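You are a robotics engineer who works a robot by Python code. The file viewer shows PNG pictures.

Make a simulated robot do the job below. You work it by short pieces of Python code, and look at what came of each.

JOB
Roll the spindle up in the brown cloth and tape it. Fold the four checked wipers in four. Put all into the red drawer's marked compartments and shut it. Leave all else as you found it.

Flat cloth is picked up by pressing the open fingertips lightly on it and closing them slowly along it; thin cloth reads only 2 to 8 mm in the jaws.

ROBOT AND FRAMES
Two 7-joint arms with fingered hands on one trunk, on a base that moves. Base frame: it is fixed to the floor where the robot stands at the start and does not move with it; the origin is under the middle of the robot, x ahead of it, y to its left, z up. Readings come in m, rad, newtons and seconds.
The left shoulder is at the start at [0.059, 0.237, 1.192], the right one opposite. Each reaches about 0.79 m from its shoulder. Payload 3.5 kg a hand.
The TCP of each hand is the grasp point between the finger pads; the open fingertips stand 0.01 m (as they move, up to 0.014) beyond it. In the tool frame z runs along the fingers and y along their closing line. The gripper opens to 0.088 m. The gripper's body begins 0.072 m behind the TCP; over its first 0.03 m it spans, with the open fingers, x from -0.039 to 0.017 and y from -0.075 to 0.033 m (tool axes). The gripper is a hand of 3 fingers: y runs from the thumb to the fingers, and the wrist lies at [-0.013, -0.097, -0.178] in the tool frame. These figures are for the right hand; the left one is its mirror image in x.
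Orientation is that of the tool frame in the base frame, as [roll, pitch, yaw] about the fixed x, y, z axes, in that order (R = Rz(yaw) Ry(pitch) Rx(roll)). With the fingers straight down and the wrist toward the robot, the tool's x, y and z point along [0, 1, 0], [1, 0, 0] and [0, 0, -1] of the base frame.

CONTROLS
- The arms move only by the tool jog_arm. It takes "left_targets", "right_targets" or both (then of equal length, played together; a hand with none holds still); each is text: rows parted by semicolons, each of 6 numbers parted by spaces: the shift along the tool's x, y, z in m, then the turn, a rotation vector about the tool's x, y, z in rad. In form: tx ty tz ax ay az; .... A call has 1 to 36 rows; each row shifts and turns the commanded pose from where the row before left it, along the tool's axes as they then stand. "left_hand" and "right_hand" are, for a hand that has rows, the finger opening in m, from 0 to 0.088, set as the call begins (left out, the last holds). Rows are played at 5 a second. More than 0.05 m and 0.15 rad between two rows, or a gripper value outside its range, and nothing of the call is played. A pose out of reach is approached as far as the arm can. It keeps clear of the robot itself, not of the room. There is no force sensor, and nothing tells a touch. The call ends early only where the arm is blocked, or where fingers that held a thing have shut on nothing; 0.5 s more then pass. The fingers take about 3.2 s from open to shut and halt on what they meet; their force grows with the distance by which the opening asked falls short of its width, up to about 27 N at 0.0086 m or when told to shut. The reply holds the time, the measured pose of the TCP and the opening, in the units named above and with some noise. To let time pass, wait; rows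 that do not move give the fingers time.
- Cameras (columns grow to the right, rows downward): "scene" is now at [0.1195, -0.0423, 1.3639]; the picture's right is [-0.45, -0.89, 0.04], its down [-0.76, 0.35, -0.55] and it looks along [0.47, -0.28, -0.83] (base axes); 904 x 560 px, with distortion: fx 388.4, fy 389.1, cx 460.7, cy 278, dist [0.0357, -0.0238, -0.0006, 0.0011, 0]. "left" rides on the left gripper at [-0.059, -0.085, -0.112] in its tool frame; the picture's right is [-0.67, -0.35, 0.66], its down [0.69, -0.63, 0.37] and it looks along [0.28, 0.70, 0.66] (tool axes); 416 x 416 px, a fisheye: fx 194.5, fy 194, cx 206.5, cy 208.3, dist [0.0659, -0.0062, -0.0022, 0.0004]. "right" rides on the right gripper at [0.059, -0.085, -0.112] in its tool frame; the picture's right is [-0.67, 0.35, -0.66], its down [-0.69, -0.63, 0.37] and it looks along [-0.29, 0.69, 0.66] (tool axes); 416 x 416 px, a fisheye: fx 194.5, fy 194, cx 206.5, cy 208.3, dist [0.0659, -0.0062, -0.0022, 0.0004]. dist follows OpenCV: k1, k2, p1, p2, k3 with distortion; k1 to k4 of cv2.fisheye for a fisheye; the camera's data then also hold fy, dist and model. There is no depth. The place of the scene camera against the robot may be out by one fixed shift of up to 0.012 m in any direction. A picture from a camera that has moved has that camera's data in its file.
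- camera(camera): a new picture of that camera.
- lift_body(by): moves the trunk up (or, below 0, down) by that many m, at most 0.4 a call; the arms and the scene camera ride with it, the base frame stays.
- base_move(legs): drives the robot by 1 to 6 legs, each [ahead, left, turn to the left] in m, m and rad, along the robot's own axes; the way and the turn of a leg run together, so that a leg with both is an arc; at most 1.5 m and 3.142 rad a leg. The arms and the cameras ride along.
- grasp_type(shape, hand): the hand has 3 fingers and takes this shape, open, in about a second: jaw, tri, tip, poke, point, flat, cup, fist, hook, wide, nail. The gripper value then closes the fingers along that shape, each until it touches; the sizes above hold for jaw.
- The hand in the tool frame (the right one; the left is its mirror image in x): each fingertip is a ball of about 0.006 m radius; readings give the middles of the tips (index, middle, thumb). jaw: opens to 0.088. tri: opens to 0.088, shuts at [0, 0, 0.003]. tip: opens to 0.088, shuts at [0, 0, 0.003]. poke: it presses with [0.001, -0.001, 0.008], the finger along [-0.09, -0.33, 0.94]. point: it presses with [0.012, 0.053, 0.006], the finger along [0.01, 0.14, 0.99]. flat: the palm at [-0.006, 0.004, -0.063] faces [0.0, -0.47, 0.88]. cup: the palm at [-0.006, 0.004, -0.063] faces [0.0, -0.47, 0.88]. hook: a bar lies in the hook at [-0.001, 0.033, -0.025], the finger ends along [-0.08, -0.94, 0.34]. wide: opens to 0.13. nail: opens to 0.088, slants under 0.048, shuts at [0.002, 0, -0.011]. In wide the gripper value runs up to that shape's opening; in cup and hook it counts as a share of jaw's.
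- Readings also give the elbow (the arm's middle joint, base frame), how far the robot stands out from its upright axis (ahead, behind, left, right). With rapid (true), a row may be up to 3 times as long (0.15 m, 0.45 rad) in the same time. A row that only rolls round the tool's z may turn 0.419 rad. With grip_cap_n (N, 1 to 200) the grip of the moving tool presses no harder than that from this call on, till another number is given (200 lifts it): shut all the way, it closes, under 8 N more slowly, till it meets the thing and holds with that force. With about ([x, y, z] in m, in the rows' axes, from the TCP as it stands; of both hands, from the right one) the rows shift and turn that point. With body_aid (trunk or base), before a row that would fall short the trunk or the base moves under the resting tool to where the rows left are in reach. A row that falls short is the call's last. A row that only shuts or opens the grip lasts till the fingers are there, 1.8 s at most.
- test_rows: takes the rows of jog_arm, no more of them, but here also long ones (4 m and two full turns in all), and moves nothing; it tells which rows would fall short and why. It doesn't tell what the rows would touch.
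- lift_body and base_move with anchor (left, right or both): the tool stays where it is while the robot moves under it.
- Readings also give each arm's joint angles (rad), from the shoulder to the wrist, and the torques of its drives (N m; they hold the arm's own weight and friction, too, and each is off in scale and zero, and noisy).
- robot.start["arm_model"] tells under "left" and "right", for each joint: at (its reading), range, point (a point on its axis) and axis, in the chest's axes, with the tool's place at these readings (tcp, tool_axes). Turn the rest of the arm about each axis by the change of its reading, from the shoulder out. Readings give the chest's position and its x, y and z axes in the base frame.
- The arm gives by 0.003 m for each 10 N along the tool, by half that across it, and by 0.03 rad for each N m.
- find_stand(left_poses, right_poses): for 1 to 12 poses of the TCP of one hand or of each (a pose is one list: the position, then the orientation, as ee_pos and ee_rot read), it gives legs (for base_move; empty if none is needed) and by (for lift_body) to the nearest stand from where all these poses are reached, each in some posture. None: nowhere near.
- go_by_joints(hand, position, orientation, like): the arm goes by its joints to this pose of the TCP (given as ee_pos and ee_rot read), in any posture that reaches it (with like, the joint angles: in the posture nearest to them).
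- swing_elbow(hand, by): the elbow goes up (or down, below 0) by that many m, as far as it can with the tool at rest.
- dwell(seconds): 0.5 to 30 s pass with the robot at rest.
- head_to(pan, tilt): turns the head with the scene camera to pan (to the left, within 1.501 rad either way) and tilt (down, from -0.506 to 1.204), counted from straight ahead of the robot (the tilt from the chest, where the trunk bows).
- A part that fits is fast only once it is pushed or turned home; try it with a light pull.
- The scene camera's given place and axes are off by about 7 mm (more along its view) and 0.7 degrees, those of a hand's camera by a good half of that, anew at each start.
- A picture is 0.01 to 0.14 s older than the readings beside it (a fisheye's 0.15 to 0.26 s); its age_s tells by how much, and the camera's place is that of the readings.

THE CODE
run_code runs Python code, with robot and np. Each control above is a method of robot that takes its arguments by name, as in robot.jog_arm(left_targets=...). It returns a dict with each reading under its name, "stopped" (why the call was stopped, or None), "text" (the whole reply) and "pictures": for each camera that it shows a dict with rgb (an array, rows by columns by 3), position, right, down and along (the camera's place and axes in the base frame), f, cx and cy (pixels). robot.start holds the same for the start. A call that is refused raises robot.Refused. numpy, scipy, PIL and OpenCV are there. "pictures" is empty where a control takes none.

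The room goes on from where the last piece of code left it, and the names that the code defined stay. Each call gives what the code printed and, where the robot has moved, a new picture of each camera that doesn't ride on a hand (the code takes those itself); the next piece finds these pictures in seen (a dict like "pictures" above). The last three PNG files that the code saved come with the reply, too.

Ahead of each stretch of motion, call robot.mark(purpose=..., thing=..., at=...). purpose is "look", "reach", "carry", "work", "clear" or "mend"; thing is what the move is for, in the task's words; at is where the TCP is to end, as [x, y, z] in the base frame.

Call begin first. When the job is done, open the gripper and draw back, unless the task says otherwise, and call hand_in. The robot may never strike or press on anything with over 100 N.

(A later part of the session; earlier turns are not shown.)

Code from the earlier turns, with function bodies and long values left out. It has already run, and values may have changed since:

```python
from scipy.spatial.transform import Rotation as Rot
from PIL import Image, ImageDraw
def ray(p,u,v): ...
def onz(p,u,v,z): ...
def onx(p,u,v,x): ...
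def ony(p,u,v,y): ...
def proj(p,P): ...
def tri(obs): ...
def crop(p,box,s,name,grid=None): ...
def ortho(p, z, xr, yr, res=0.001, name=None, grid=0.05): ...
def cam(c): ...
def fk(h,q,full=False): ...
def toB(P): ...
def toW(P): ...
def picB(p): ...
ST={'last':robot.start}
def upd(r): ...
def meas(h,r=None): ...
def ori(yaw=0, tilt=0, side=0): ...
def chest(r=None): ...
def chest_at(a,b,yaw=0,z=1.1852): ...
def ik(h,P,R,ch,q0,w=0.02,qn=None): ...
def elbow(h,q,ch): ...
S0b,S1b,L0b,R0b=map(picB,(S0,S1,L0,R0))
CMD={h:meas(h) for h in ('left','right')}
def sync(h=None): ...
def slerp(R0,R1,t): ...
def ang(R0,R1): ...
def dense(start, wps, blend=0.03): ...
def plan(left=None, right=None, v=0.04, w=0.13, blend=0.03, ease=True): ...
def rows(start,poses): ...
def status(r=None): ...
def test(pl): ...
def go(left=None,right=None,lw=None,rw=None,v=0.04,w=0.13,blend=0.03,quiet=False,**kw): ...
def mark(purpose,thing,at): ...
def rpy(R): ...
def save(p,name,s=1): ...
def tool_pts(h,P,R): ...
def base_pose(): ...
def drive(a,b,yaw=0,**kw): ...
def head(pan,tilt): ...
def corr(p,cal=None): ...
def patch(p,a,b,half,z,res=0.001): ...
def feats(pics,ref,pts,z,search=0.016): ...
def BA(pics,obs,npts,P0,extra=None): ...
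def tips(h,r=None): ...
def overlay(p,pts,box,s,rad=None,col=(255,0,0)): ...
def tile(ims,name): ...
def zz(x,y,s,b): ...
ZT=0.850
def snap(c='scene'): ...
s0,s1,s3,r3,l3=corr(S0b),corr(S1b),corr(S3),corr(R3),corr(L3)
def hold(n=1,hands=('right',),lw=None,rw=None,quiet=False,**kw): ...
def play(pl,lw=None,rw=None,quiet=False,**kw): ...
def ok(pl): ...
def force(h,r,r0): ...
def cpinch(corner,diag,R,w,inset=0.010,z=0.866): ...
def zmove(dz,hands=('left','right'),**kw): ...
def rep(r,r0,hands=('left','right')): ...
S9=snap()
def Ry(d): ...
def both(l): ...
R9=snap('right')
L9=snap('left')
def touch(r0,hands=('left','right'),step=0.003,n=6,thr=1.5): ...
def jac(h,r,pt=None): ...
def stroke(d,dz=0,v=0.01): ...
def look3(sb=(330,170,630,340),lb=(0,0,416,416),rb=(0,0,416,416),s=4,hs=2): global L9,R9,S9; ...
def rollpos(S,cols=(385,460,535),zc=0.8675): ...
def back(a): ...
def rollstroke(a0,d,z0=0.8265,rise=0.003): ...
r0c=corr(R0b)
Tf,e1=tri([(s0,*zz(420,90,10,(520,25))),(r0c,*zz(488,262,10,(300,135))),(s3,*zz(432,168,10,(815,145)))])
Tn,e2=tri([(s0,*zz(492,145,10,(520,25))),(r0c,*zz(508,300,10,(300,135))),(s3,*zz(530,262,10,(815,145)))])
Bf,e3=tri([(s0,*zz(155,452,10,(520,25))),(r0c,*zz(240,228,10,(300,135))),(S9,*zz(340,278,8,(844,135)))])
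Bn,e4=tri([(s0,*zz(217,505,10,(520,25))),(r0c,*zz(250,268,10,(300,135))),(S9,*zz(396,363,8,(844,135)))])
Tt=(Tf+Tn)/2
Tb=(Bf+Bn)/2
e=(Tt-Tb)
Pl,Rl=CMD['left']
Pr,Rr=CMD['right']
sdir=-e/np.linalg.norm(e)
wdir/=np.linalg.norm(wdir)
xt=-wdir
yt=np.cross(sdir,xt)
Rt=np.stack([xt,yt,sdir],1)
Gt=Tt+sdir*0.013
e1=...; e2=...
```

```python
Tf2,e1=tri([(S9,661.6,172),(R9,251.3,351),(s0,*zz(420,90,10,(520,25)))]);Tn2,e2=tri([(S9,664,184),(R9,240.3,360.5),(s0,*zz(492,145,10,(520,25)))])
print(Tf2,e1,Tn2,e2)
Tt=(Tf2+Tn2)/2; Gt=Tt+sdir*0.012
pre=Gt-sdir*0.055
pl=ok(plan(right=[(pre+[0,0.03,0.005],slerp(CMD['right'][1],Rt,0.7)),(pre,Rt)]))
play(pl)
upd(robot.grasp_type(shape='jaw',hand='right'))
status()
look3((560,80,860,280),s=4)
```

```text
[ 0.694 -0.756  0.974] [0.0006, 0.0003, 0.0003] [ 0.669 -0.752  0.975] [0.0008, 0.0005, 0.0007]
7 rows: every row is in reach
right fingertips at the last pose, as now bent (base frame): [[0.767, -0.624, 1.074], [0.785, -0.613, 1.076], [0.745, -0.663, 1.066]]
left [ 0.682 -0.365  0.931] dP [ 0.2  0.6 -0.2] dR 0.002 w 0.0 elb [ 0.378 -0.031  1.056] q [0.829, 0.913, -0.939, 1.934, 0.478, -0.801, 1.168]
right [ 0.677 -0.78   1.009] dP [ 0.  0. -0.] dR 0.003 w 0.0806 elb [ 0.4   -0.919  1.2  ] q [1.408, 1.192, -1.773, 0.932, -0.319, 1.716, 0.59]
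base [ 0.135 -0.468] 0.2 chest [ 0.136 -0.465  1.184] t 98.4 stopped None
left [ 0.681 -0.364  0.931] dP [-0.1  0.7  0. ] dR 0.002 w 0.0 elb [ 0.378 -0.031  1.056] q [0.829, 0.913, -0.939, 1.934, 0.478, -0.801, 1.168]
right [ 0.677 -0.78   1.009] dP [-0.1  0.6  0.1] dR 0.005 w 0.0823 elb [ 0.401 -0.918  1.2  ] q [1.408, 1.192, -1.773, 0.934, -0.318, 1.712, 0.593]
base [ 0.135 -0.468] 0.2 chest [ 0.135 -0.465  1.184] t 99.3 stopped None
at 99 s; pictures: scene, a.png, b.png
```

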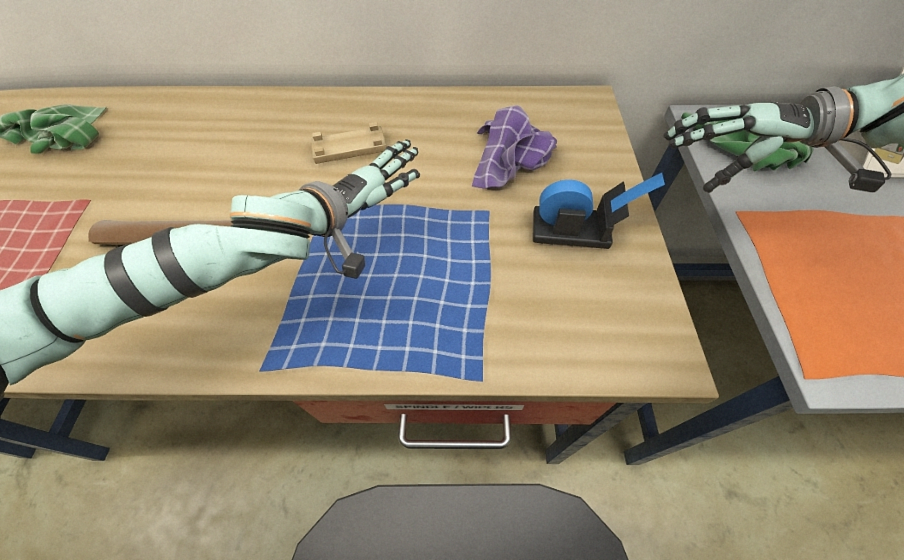

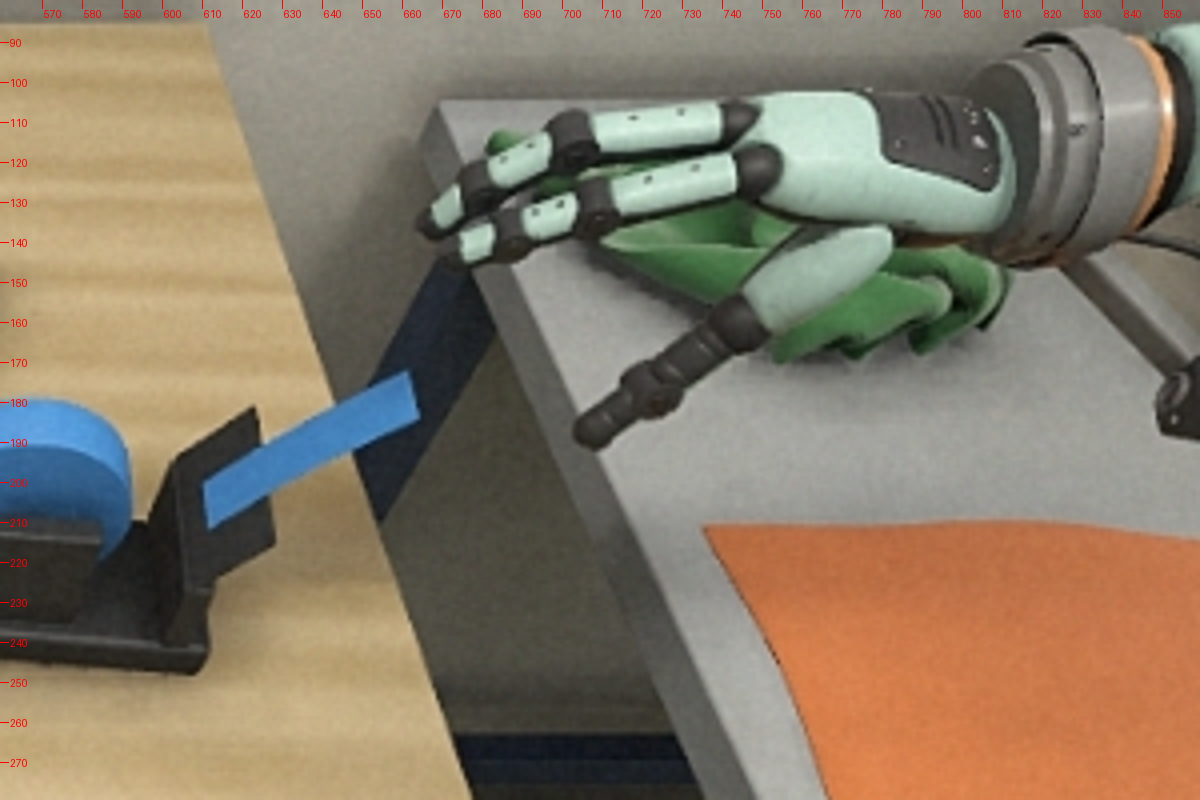

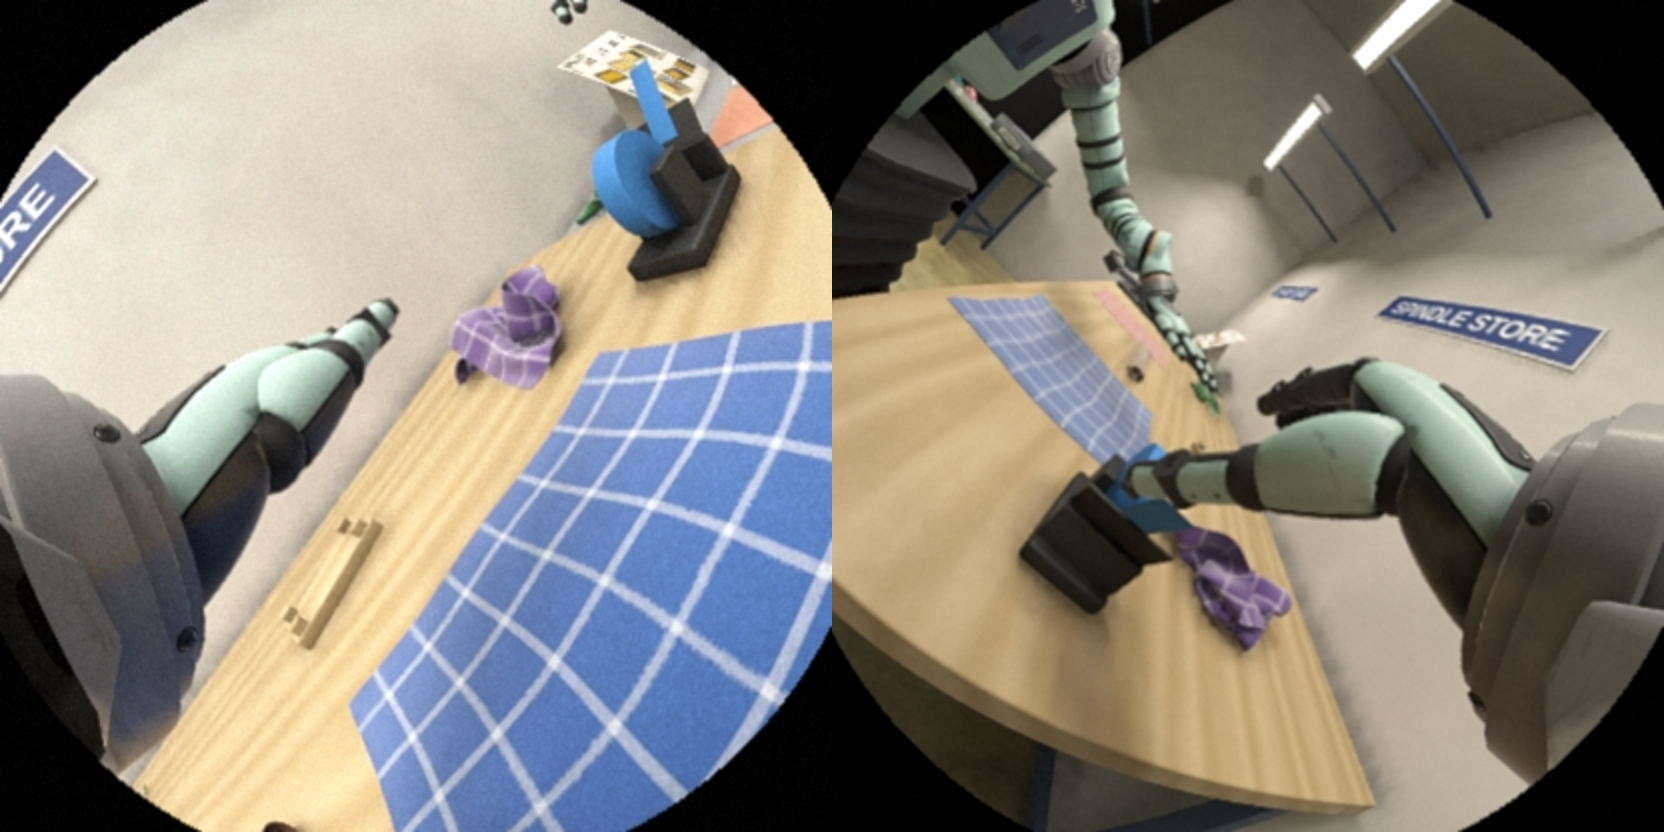

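```python
G2=Gt+Rt[:,1]*0.002+Rt[:,0]*0.001
play(ok(plan(right=[(G2,Rt)],v=0.012)),rw=0.03,quiet=True)
Ra=snap('right')
r=hold(2,rw=0.0,grip_cap_n=6)
print(r['right_fingertips'])
look3((580,110,760,250),s=6,lb=(280,0,380,100),rb=(140,180,260,310),hs=5)
```

```text
6 rows: every row is in reach
right fingertips at the last pose, as now bent (base frame): [[0.774, -0.598, 0.996], [0.788, -0.596, 0.996], [0.777, -0.672, 0.937]]
left [ 0.681 -0.364  0.931] dP [-0.1  0.8 -0.1] dR 0.002 w 0.0 elb [ 0.378 -0.031  1.056] q [0.829, 0.913, -0.939, 1.934, 0.478, -0.801, 1.168]
right [ 0.682 -0.746  0.967] dP [ 0.7 -0.1  0.6] dR 0.005 w 0.0 elb [ 0.411 -0.907  1.178] q [1.347, 1.114, -1.749, 0.948, -0.265, 1.592, 0.59]
base [ 0.135 -0.468] 0.2 chest [ 0.135 -0.465  1.184] t 103.5 stopped None
[[0.0055, 0.0019, 0.0032], [-0.0088, -0.0007, 0.0045], [0.0, -0.0076, 0.0034]]
at 104 s; pictures: scene, a.png, b.png
```

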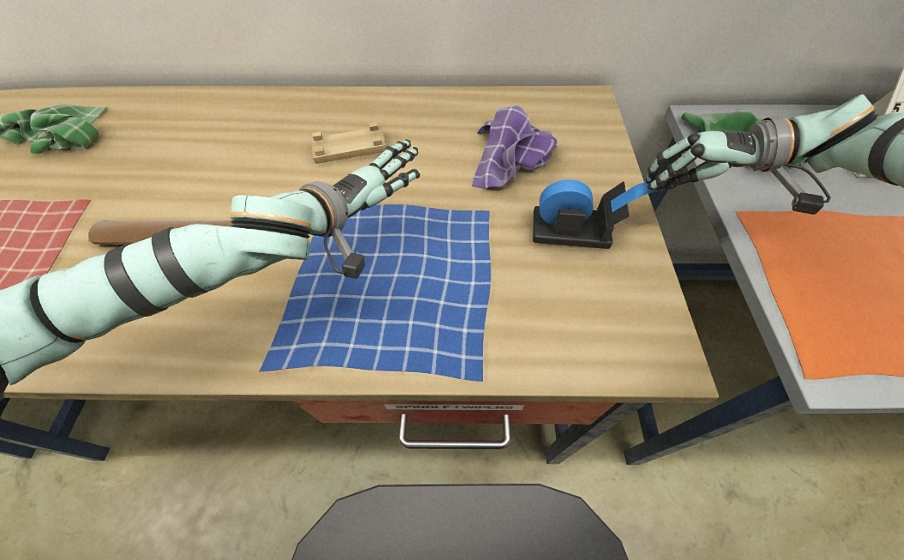

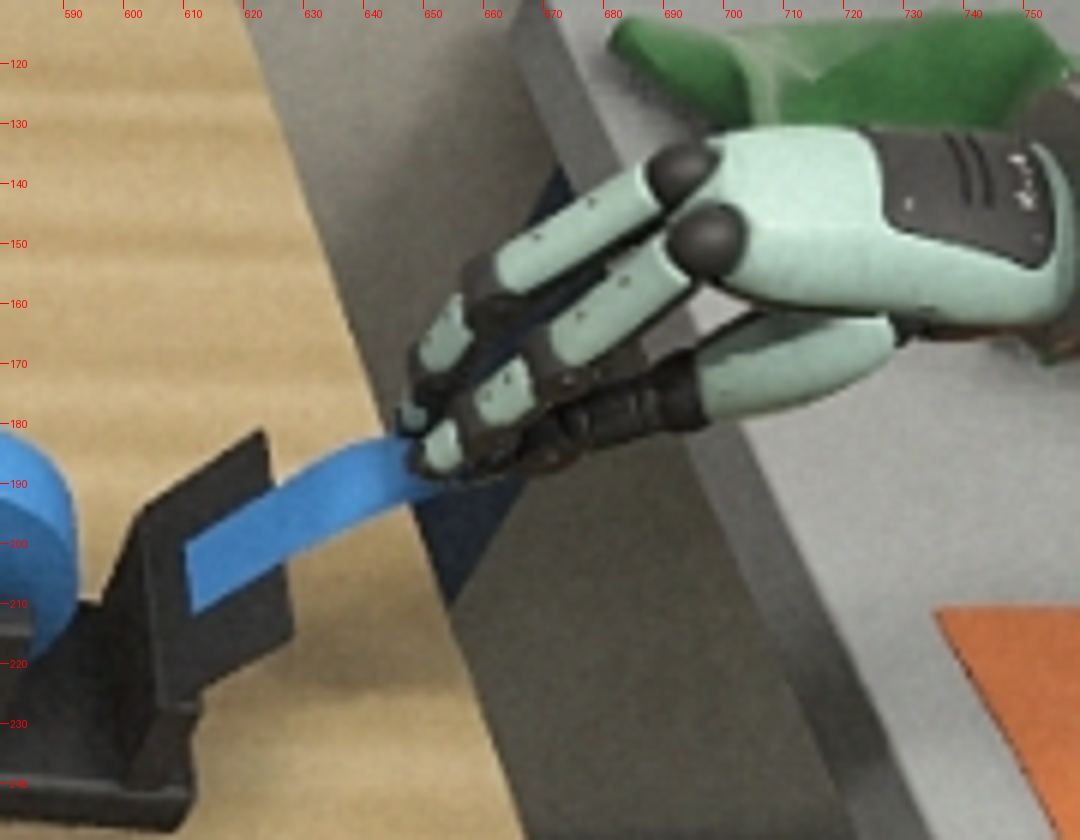

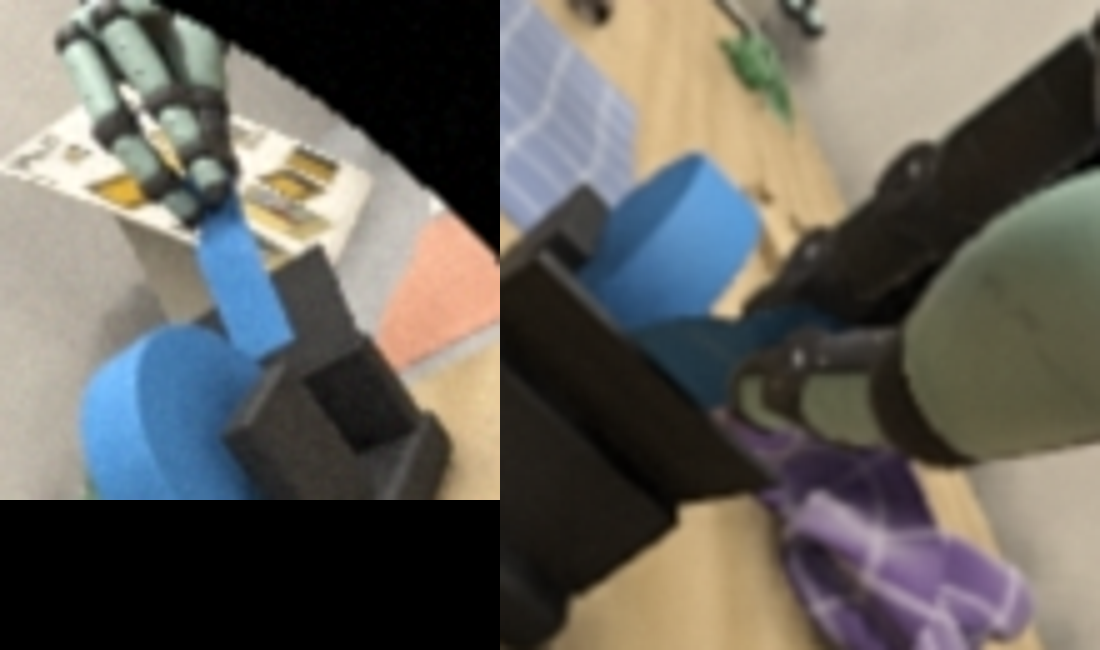

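```python
ee=-sdir; nn=Rt[:,1]
def Rtt(d): return Rt@Rot.from_euler('x',d,degrees=True).as_matrix()
print(Rtt(20)[:,2])
G=CMD['right'][0]
w=[(G-0.005*ee+0.018*nn,Rtt(6)),(G-0.012*ee+0.032*nn,Rtt(12)),(G-0.018*ee+0.053*nn,Rtt(18)),(G-0.018*ee+0.053*nn+[0,0.005,0.035],Rtt(22))]
mark('carry','tape',[0.66,0.0,0.93])
r0=ST['last']
play(ok(plan(right=w,v=[0.007,0.007,0.007,0.012],blend=0.005)))
print(ST['last']['right_fingertips'])
look3((520,70,740,250),s=5,lb=(260,0,380,120),rb=(120,160,260,310),hs=5)
```

```text
[ 0.079  0.295 -0.952]
12 rows: every row is in reach
right fingertips at the last pose, as now bent (base frame): [[0.773, -0.579, 1.017], [0.787, -0.58, 1.016], [0.779, -0.588, 1.014]]
left [ 0.681 -0.364  0.93 ] dP [ 0.1  1.1 -0.3] dR 0.002 w 0.0 elb [ 0.378 -0.031  1.056] q [0.827, 0.913, -0.939, 1.932, 0.478, -0.799, 1.168]
right [ 0.686 -0.687  1.02 ] dP [0.6 0.5 0.7] dR 0.002 w 0.0 elb [ 0.414 -0.892  1.272] q [1.765, 1.166, -1.972, 1.316, -0.384, 1.121, 1.114]
base [ 0.135 -0.468] 0.2 chest [ 0.135 -0.465  1.185] t 106.5 stopped None
[[0.0054, 0.0006, 0.0023], [-0.009, 0.0005, 0.0042], [0.0, -0.0076, 0.0034]]
at 107 s; pictures: scene, a.png, b.png
```

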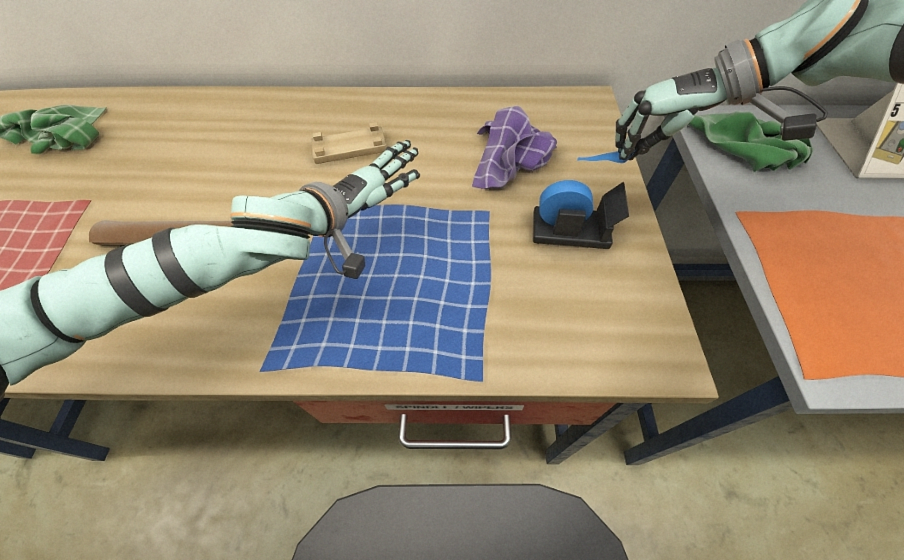

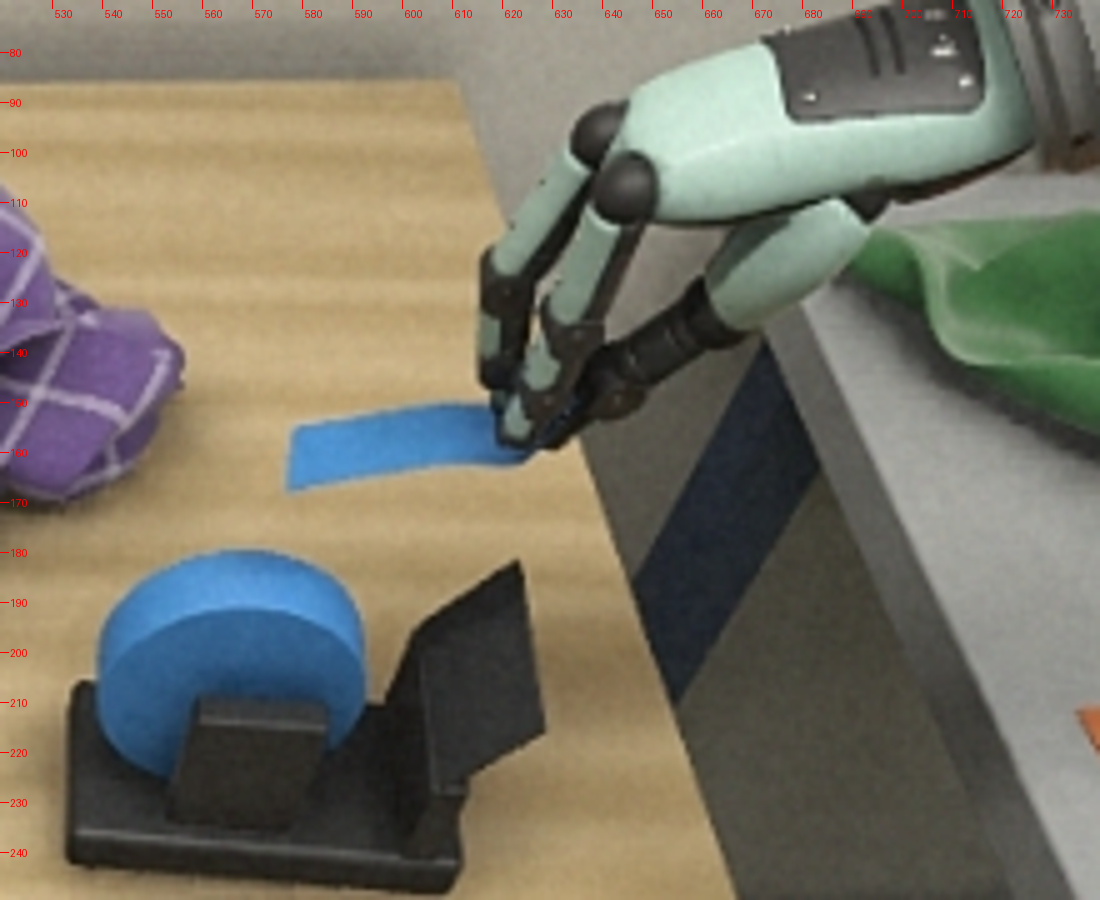

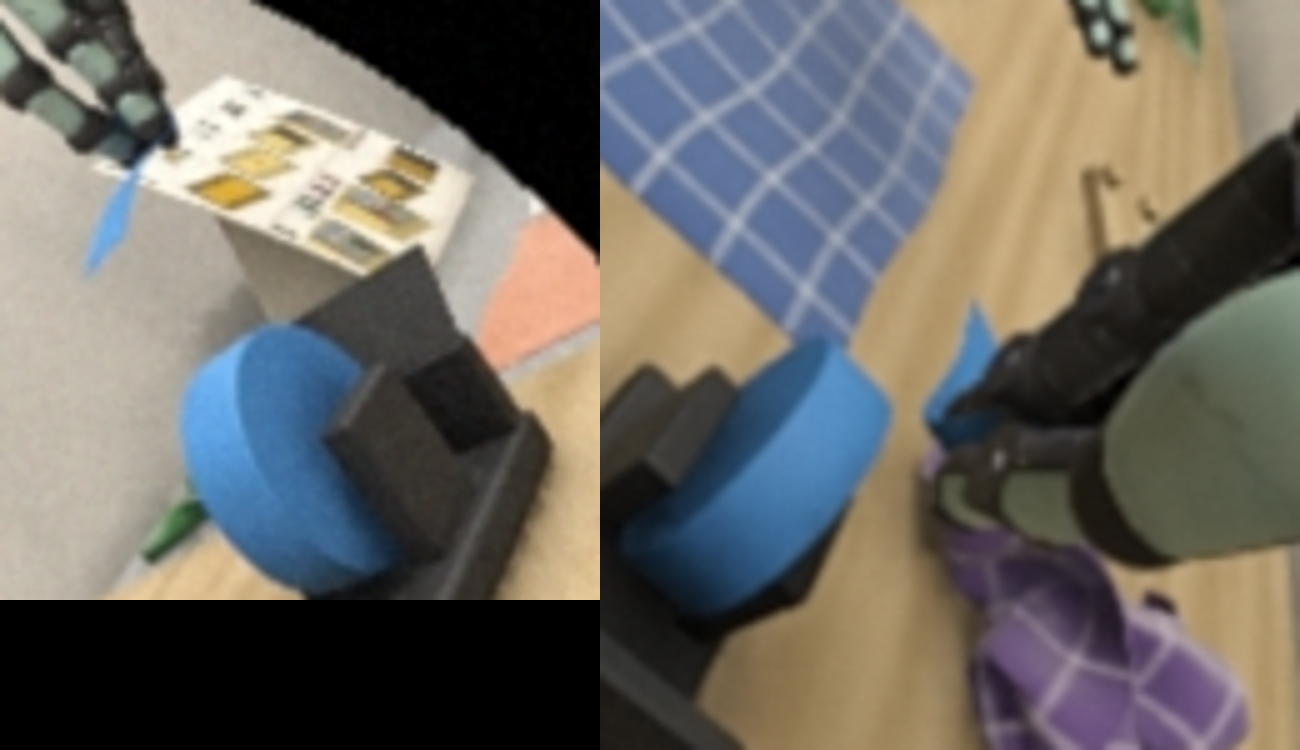

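```python
P,R=meas('right')
a,ea=tri([(S9,578,154.8),(L9,*zz(88,278,5,(260,0)))]); b,eb=tri([(S9,577,167.5),(L9,*zz(125,238,5,(260,0))),(R9,*zz(375,298,5,(120,160)))])
print(a,ea,(a-P)@R,b,eb,(b-P)@R)
look3((520,70,740,250),s=5,lb=(260,0,380,120),rb=(120,160,260,310),hs=5)
```

```text
[ 0.712 -0.636  0.993] [0.0002, 0.0002] [-0.019  0.044  0.041] [ 0.689 -0.629  0.995] [0.0031, 0.0008, 0.0028] [0.004 0.049 0.04 ]
at 111 s; pictures: a.png, b.png
```

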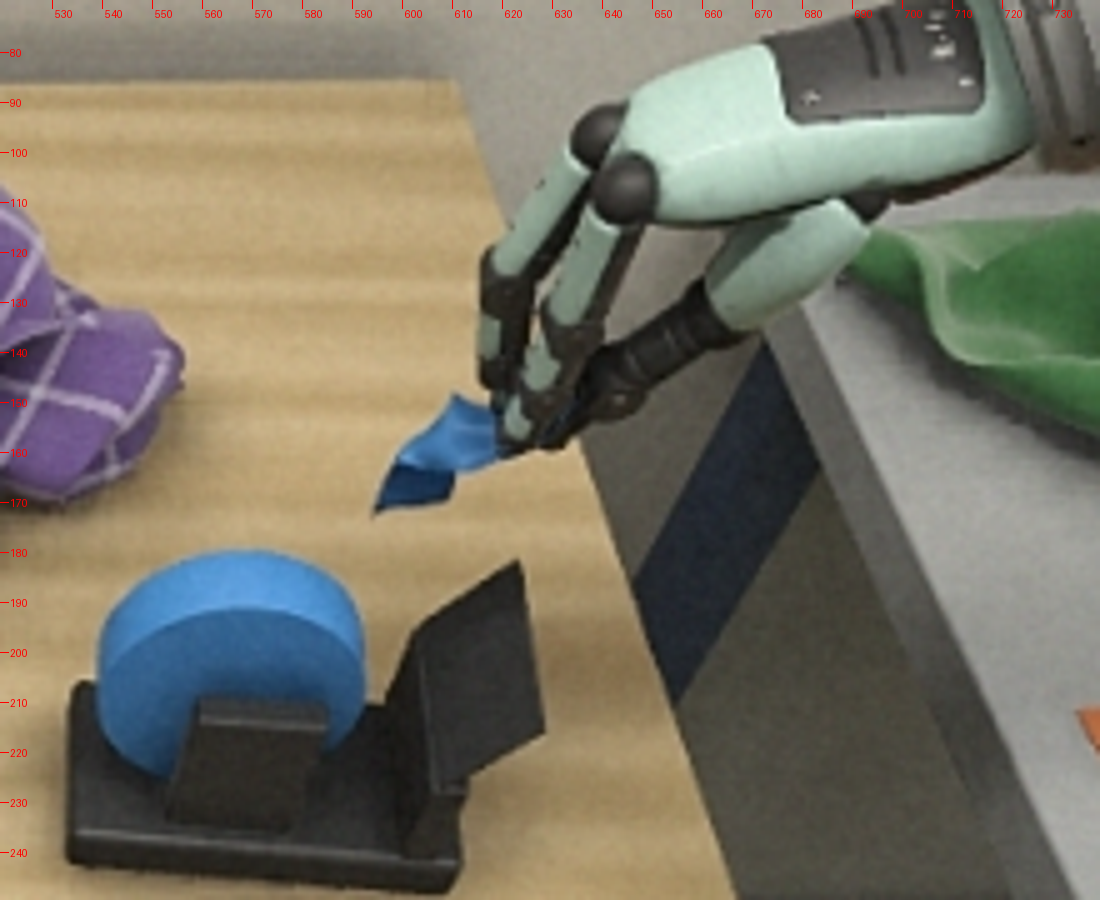

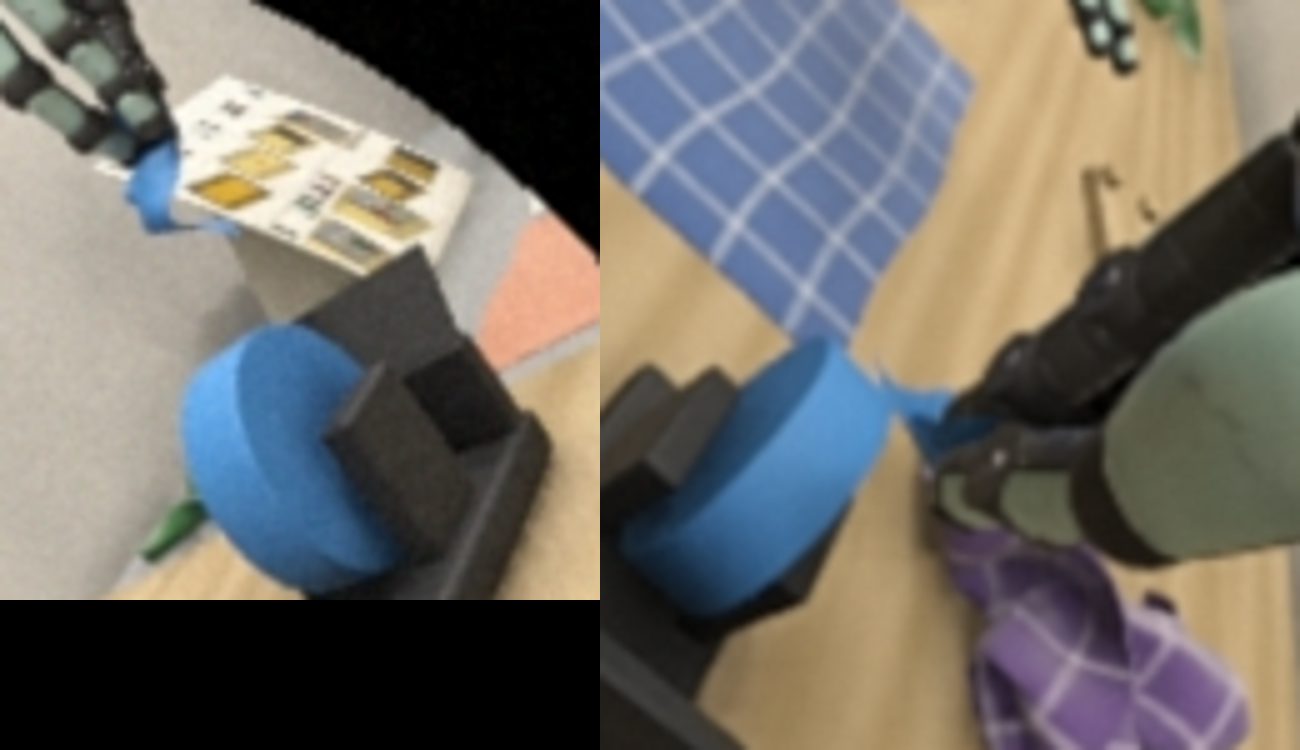

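```python
ims=[]
for i in range(8):
    p=corr(dict(picB(cam('scene')),cam='scene')); ims.append(overlay(p,[],(560,115,660,195),3))
def grid(ims,name,nc=4):
    w=max(i.width for i in ims);h=max(i.height for i in ims);nr=(len(ims)+nc-1)//nc
    o=Image.new('RGB',(w*nc,h*nr))
    for k,i in enumerate(ims): o.paste(i,((k%nc)*w,(k//nc)*h))
    o.save(name)
grid(ims,'a.png')
```

```text
at 115 s; pictures: a.png
```

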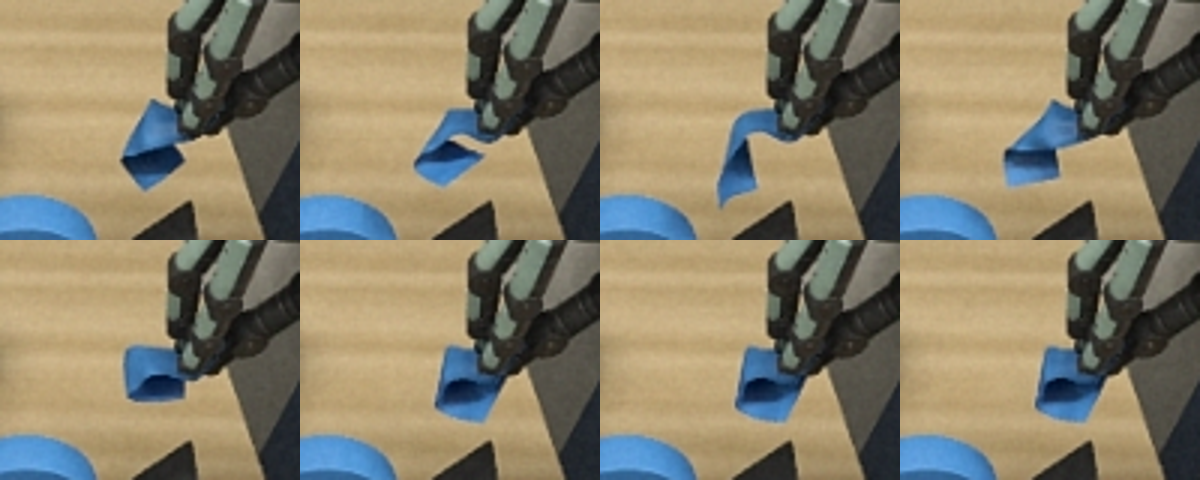

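```python
ims=[]
for i in range(3):
    S9=snap();L9=snap('left');R9=snap('right')
    ims+= [overlay(S9,[],(590,130,650,190),7),overlay(L9,[],(265,5,325,65),7),overlay(R9,[],(160,215,230,285),6)]
grid(ims,'a.png',3)
```

```text
at 115 s; pictures: a.png
```

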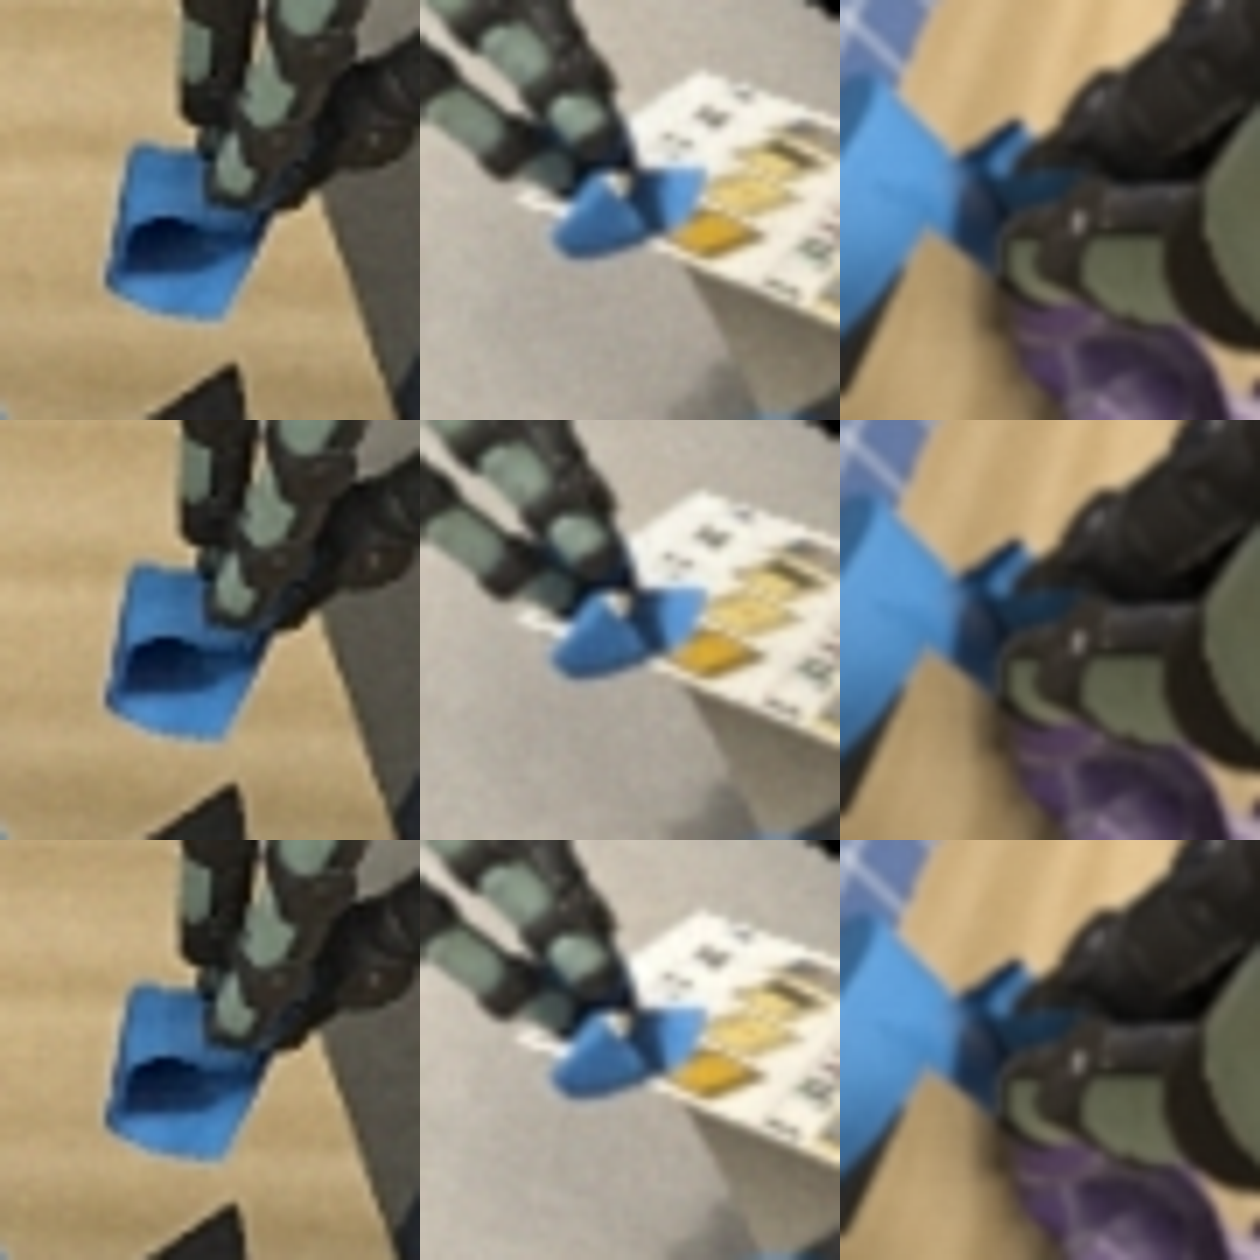

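```python
pl=ok(plan(right=[([0.675,-0.63,1.025],ori(50,28)),([0.64,-0.53,1.03],ori(35,25))],v=0.04))
play(pl)
def zoom(p,X,half,size=420):
    u,v=proj(p,X)[0]; hw=int(half/np.linalg.norm(X-p['position'])*p['f'])+1
    box=(int(u-hw),int(v-hw),int(u+hw),int(v+hw)); s=size/(2*hw)
    im=Image.fromarray(p['rgb']).crop(box).resize((size,size),Image.BICUBIC); d=ImageDraw.Draw(im)
    g=10 if hw<50 else 20
    for x in range((box[0]//g+1)*g,box[2],g): xx=(x-box[0]+.5)*s; d.line([(xx,0),(xx,6)],fill=(255,0,0)); d.text((xx+2,6),str(x),fill=(255,0,0))
    for y in range((box[1]//g+1)*g,box[3],g): yy=(y-box[1]+.5)*s; d.line([(0,yy),(6,yy)],fill=(255,0,0)); d.text((8,yy-5),str(y),fill=(255,0,0))
    return im
def watch(X,half=0.05,n=2,name='a.png',size=420):
    global S9,L9,R9
    ims=[]
    for i in range(n):
        S9=snap();L9=snap('left');R9=snap('right')
        ims+=[zoom(p,np.array(X),half,size) for p in (S9,L9,R9)]
    grid(ims,name,3)
watch(CMD['right'][0]+[0.01,0.01,-0.015])
```

```text
9 rows: every row is in reach
right fingertips at the last pose, as now bent (base frame): [[0.709, -0.427, 1.028], [0.718, -0.438, 1.026], [0.706, -0.436, 1.023]]
left [ 0.681 -0.364  0.931] dP [-0.1  1.5 -0.2] dR 0.002 w 0.0 elb [ 0.378 -0.031  1.056] q [0.829, 0.913, -0.939, 1.932, 0.478, -0.799, 1.168]
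right [ 0.642 -0.53   1.03 ] dP [ 1.6 -0.1  0. ] dR 0.005 w 0.0 elb [ 0.423 -0.881  1.271] q [1.744, 1.124, -1.761, 2.152, 0.482, -0.749, 1.848]
base [ 0.135 -0.468] 0.2 chest [ 0.135 -0.464  1.185] t 117.7 stopped None
at 118 s; pictures: scene, a.png
```

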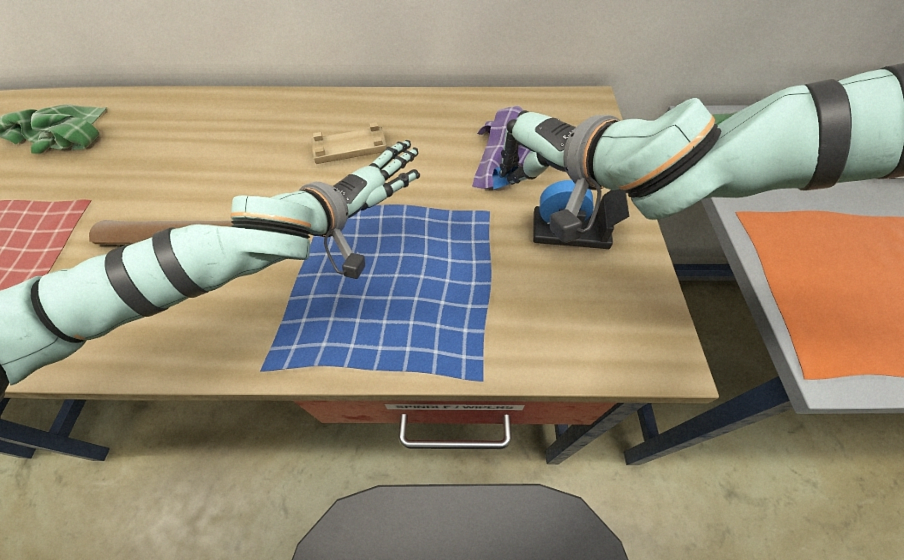

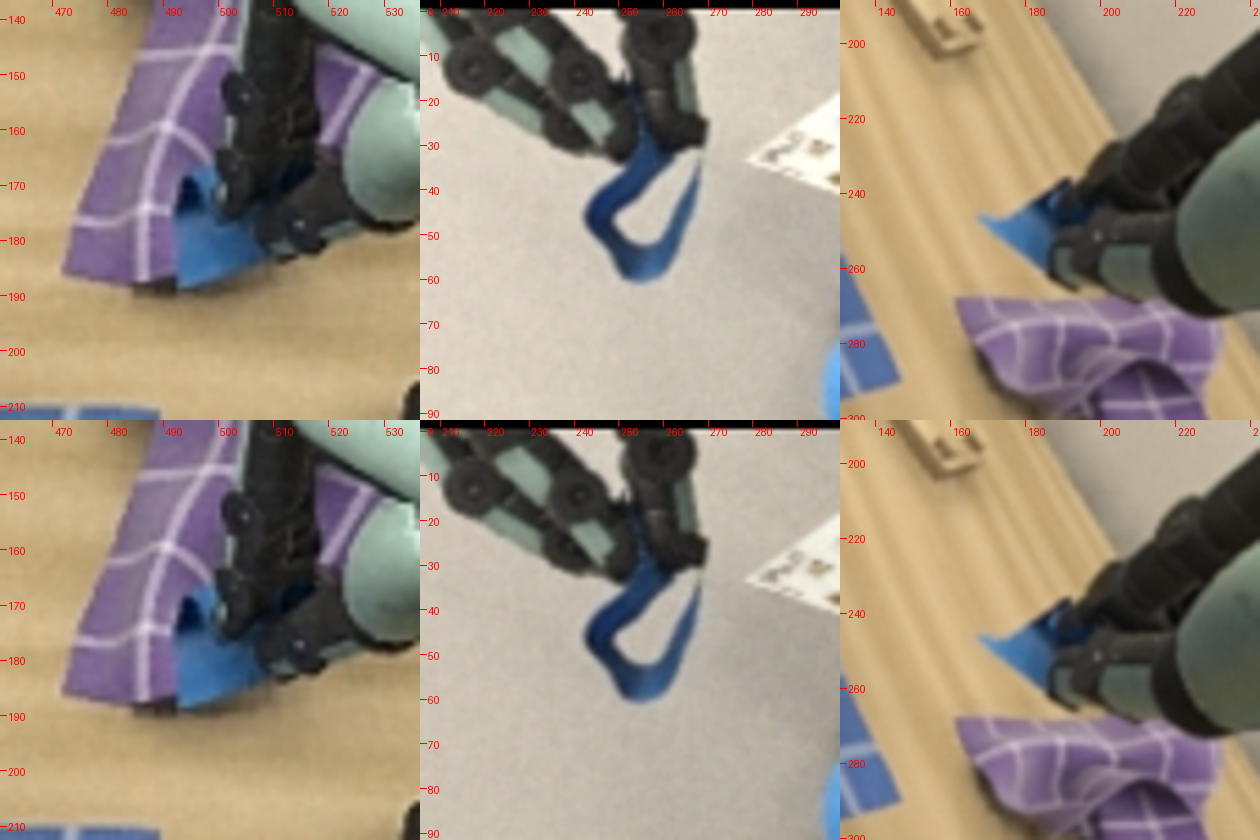

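```python
P,R=meas('right')
def onplane(p,u,v,P0,n):
    o,d=ray(p,u,v); return o+d*((P0-o)@n)/(d@n)
print('cam in tool',(L9['position']-P)@R)
for uv in [(256,31),(250,39),(243.5,46),(247,53),(255,57),(262,51),(266,40),(268,32),(254.5,45)]:
    print(uv,[((onplane(L9,*uv,P+R[:,0]*x,R[:,0])-P)@R*1000).round(1) for x in (0,0.012)])
X,e_=tri([(S9,492.5,189),(R9,166.5,245.5),(L9,255,60)]); print((X-P)@R,e_)
mark('carry','tape',[0.675,-0.08,1.03])
drive(0.17,-0.02,0)
watch(CMD['right'][0]+[0.01,0.01,-0.015],n=1,name='b.png')
ortho(S9,0.868,(0.56,0.80),(-0.2,0.2),0.0004,'c.png',0.02)
```

```text
cam in tool [0.21  0.001 0.043]
(256, 31) [array([-0. , -1.6,  7.3]), array([12. , -1.5,  9.4])]
(250, 39) [array([-0. ,  6.6, 12.4]), array([12. ,  6.2, 14.2])]
(243.5, 46) [array([-0. , 14.9, 16.4]), array([12. , 14. , 17.9])]
(247, 53) [array([-0. , 14.5, 24. ]), array([12. , 13.7, 25. ])]
(255, 57) [array([-0. ,  9. , 30.3]), array([12. ,  8.5, 31. ])]
(262, 51) [array([ 0. ,  0.7, 27.2]), array([12. ,  0.7, 28.1])]
(266, 40) [array([ 0. , -6.8, 18.6]), array([12. , -6.3, 20. ])]
(268, 32) [array([  0. , -11.4,  12.1]), array([ 12. , -10.7,  13.9])]
(254.5, 45) [array([-0. ,  5. , 19.4]), array([12. ,  4.7, 20.7])]
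[0.014 0.003 0.035] [0.0053, 0.0018, 0.007]
left [0.719 0.082 0.931] dP [0. 0. 0.] dR 0.000 w 0.0 elb [0.417 0.417 1.056] q [0.827, 0.913, -0.939, 1.932, 0.478, -0.799, 1.168]
right [ 0.678 -0.085  1.03 ] dP [0. 0. 0.] dR 0.000 w 0.0 elb [ 0.459 -0.433  1.271] q [1.745, 1.124, -1.761, 2.154, 0.483, -0.75, 1.848]
base [ 0.17  -0.016] 0.1 chest [ 0.172 -0.018  1.185] t 120.6 stopped None
at 121 s; pictures: scene, b.png, c.png
```

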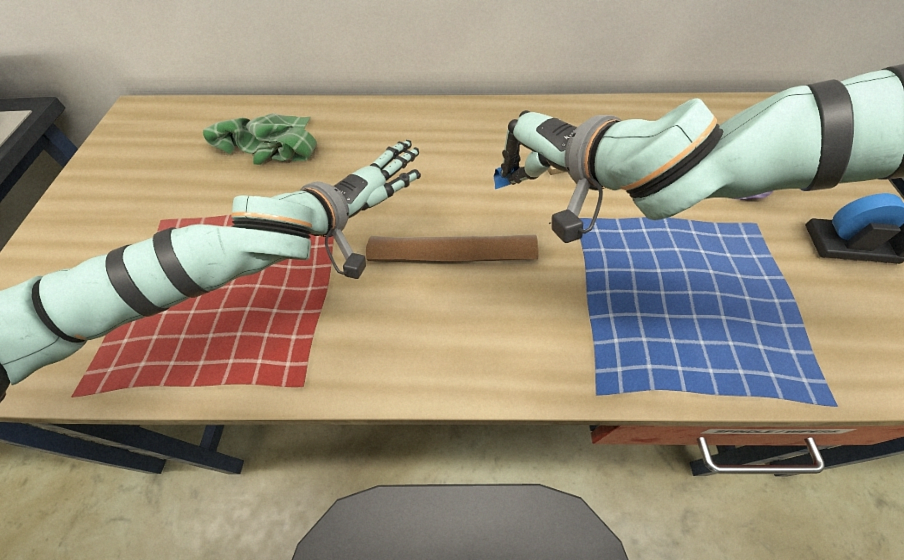

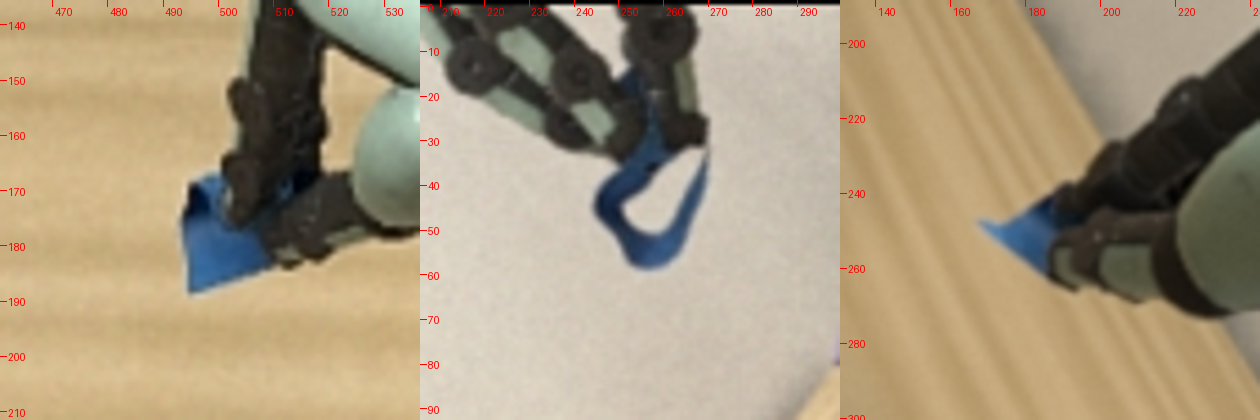

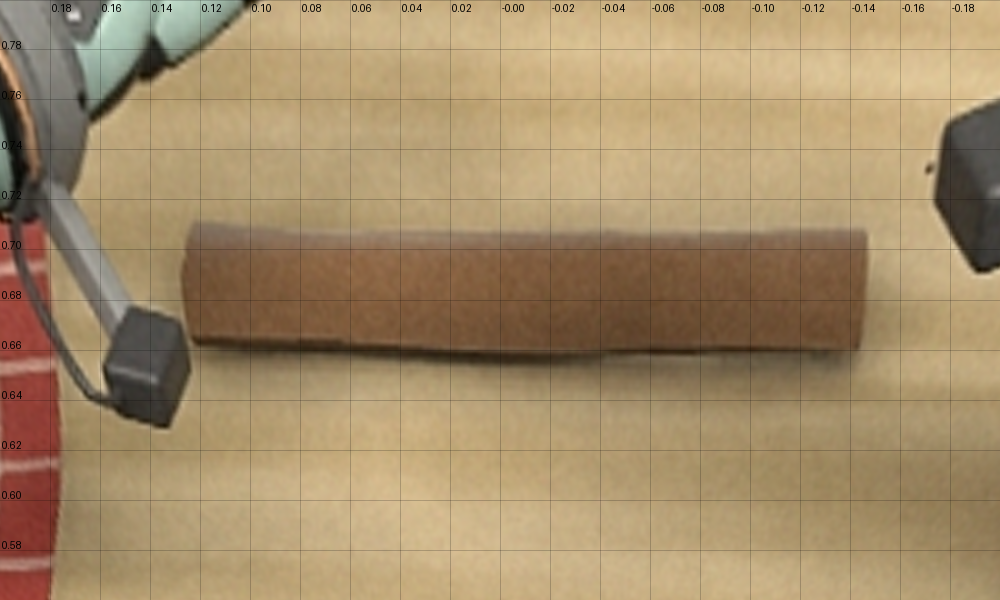

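```python
MID=np.array([0.0084,0.0884,-0.0162])
def ltip(X,R): return (np.array(X)-R@MID,R)
Pr=np.array([0.635,-0.010,0.935]);Rr=ori(20,25)
Rl=ori(-80,22); fdir=Rl@np.array([0,0.883,0.469])
Xin=Pr+Rr@np.array([0.001,0.004,0.021])
mark('mend','tape',Pr)
pl=ok(plan(left=[ltip([0.70,0.075,0.955],ori(-60,25)),ltip(Xin-fdir*0.04,Rl)],right=[([0.65,-0.04,0.97],ori(26,25)),(Pr,Rr)],v=0.03))
play(pl)
print(tips('left'),(tips('left')-meas('right')[0])@meas('right')[1])
watch(Xin,n=1,half=0.06)
```

```text
8 rows: every row is in reach
left fingertips at the last pose, as now bent (base frame): [[0.609, 0.13, 0.922], [0.629, 0.128, 0.921], [0.573, 0.159, 0.927]]
right fingertips at the last pose, as now bent (base frame): [[0.629, 0.089, 0.932], [0.634, 0.076, 0.931], [0.624, 0.081, 0.928]]
left [0.618 0.109 0.873] dP [ 0.1  1.7 -0.7] dR 0.006 w 0.0 elb [0.463 0.412 1.21 ] q [1.527, 1.091, -2.053, 1.758, 0.363, 0.494, 0.644]
right [ 0.636 -0.007  0.934] dP [ 0.7  2.6 -0.6] dR 0.004 w 0.0 elb [ 0.516 -0.34   1.165] q [1.485, 0.674, -1.686, 2.115, 0.574, -1.553, 2.293]
base [ 0.17  -0.017] 0.1 chest [ 0.173 -0.015  1.184] t 122.5 stopped None
[[0.621 0.041 0.922]
 [0.639 0.036 0.922]
 [0.59  0.075 0.927]] [[ 0.051 -0.002  0.012]
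 [ 0.04   0.011  0.019]
 [ 0.093 -0.016  0.001]]
at 123 s; pictures: scene, a.png
```

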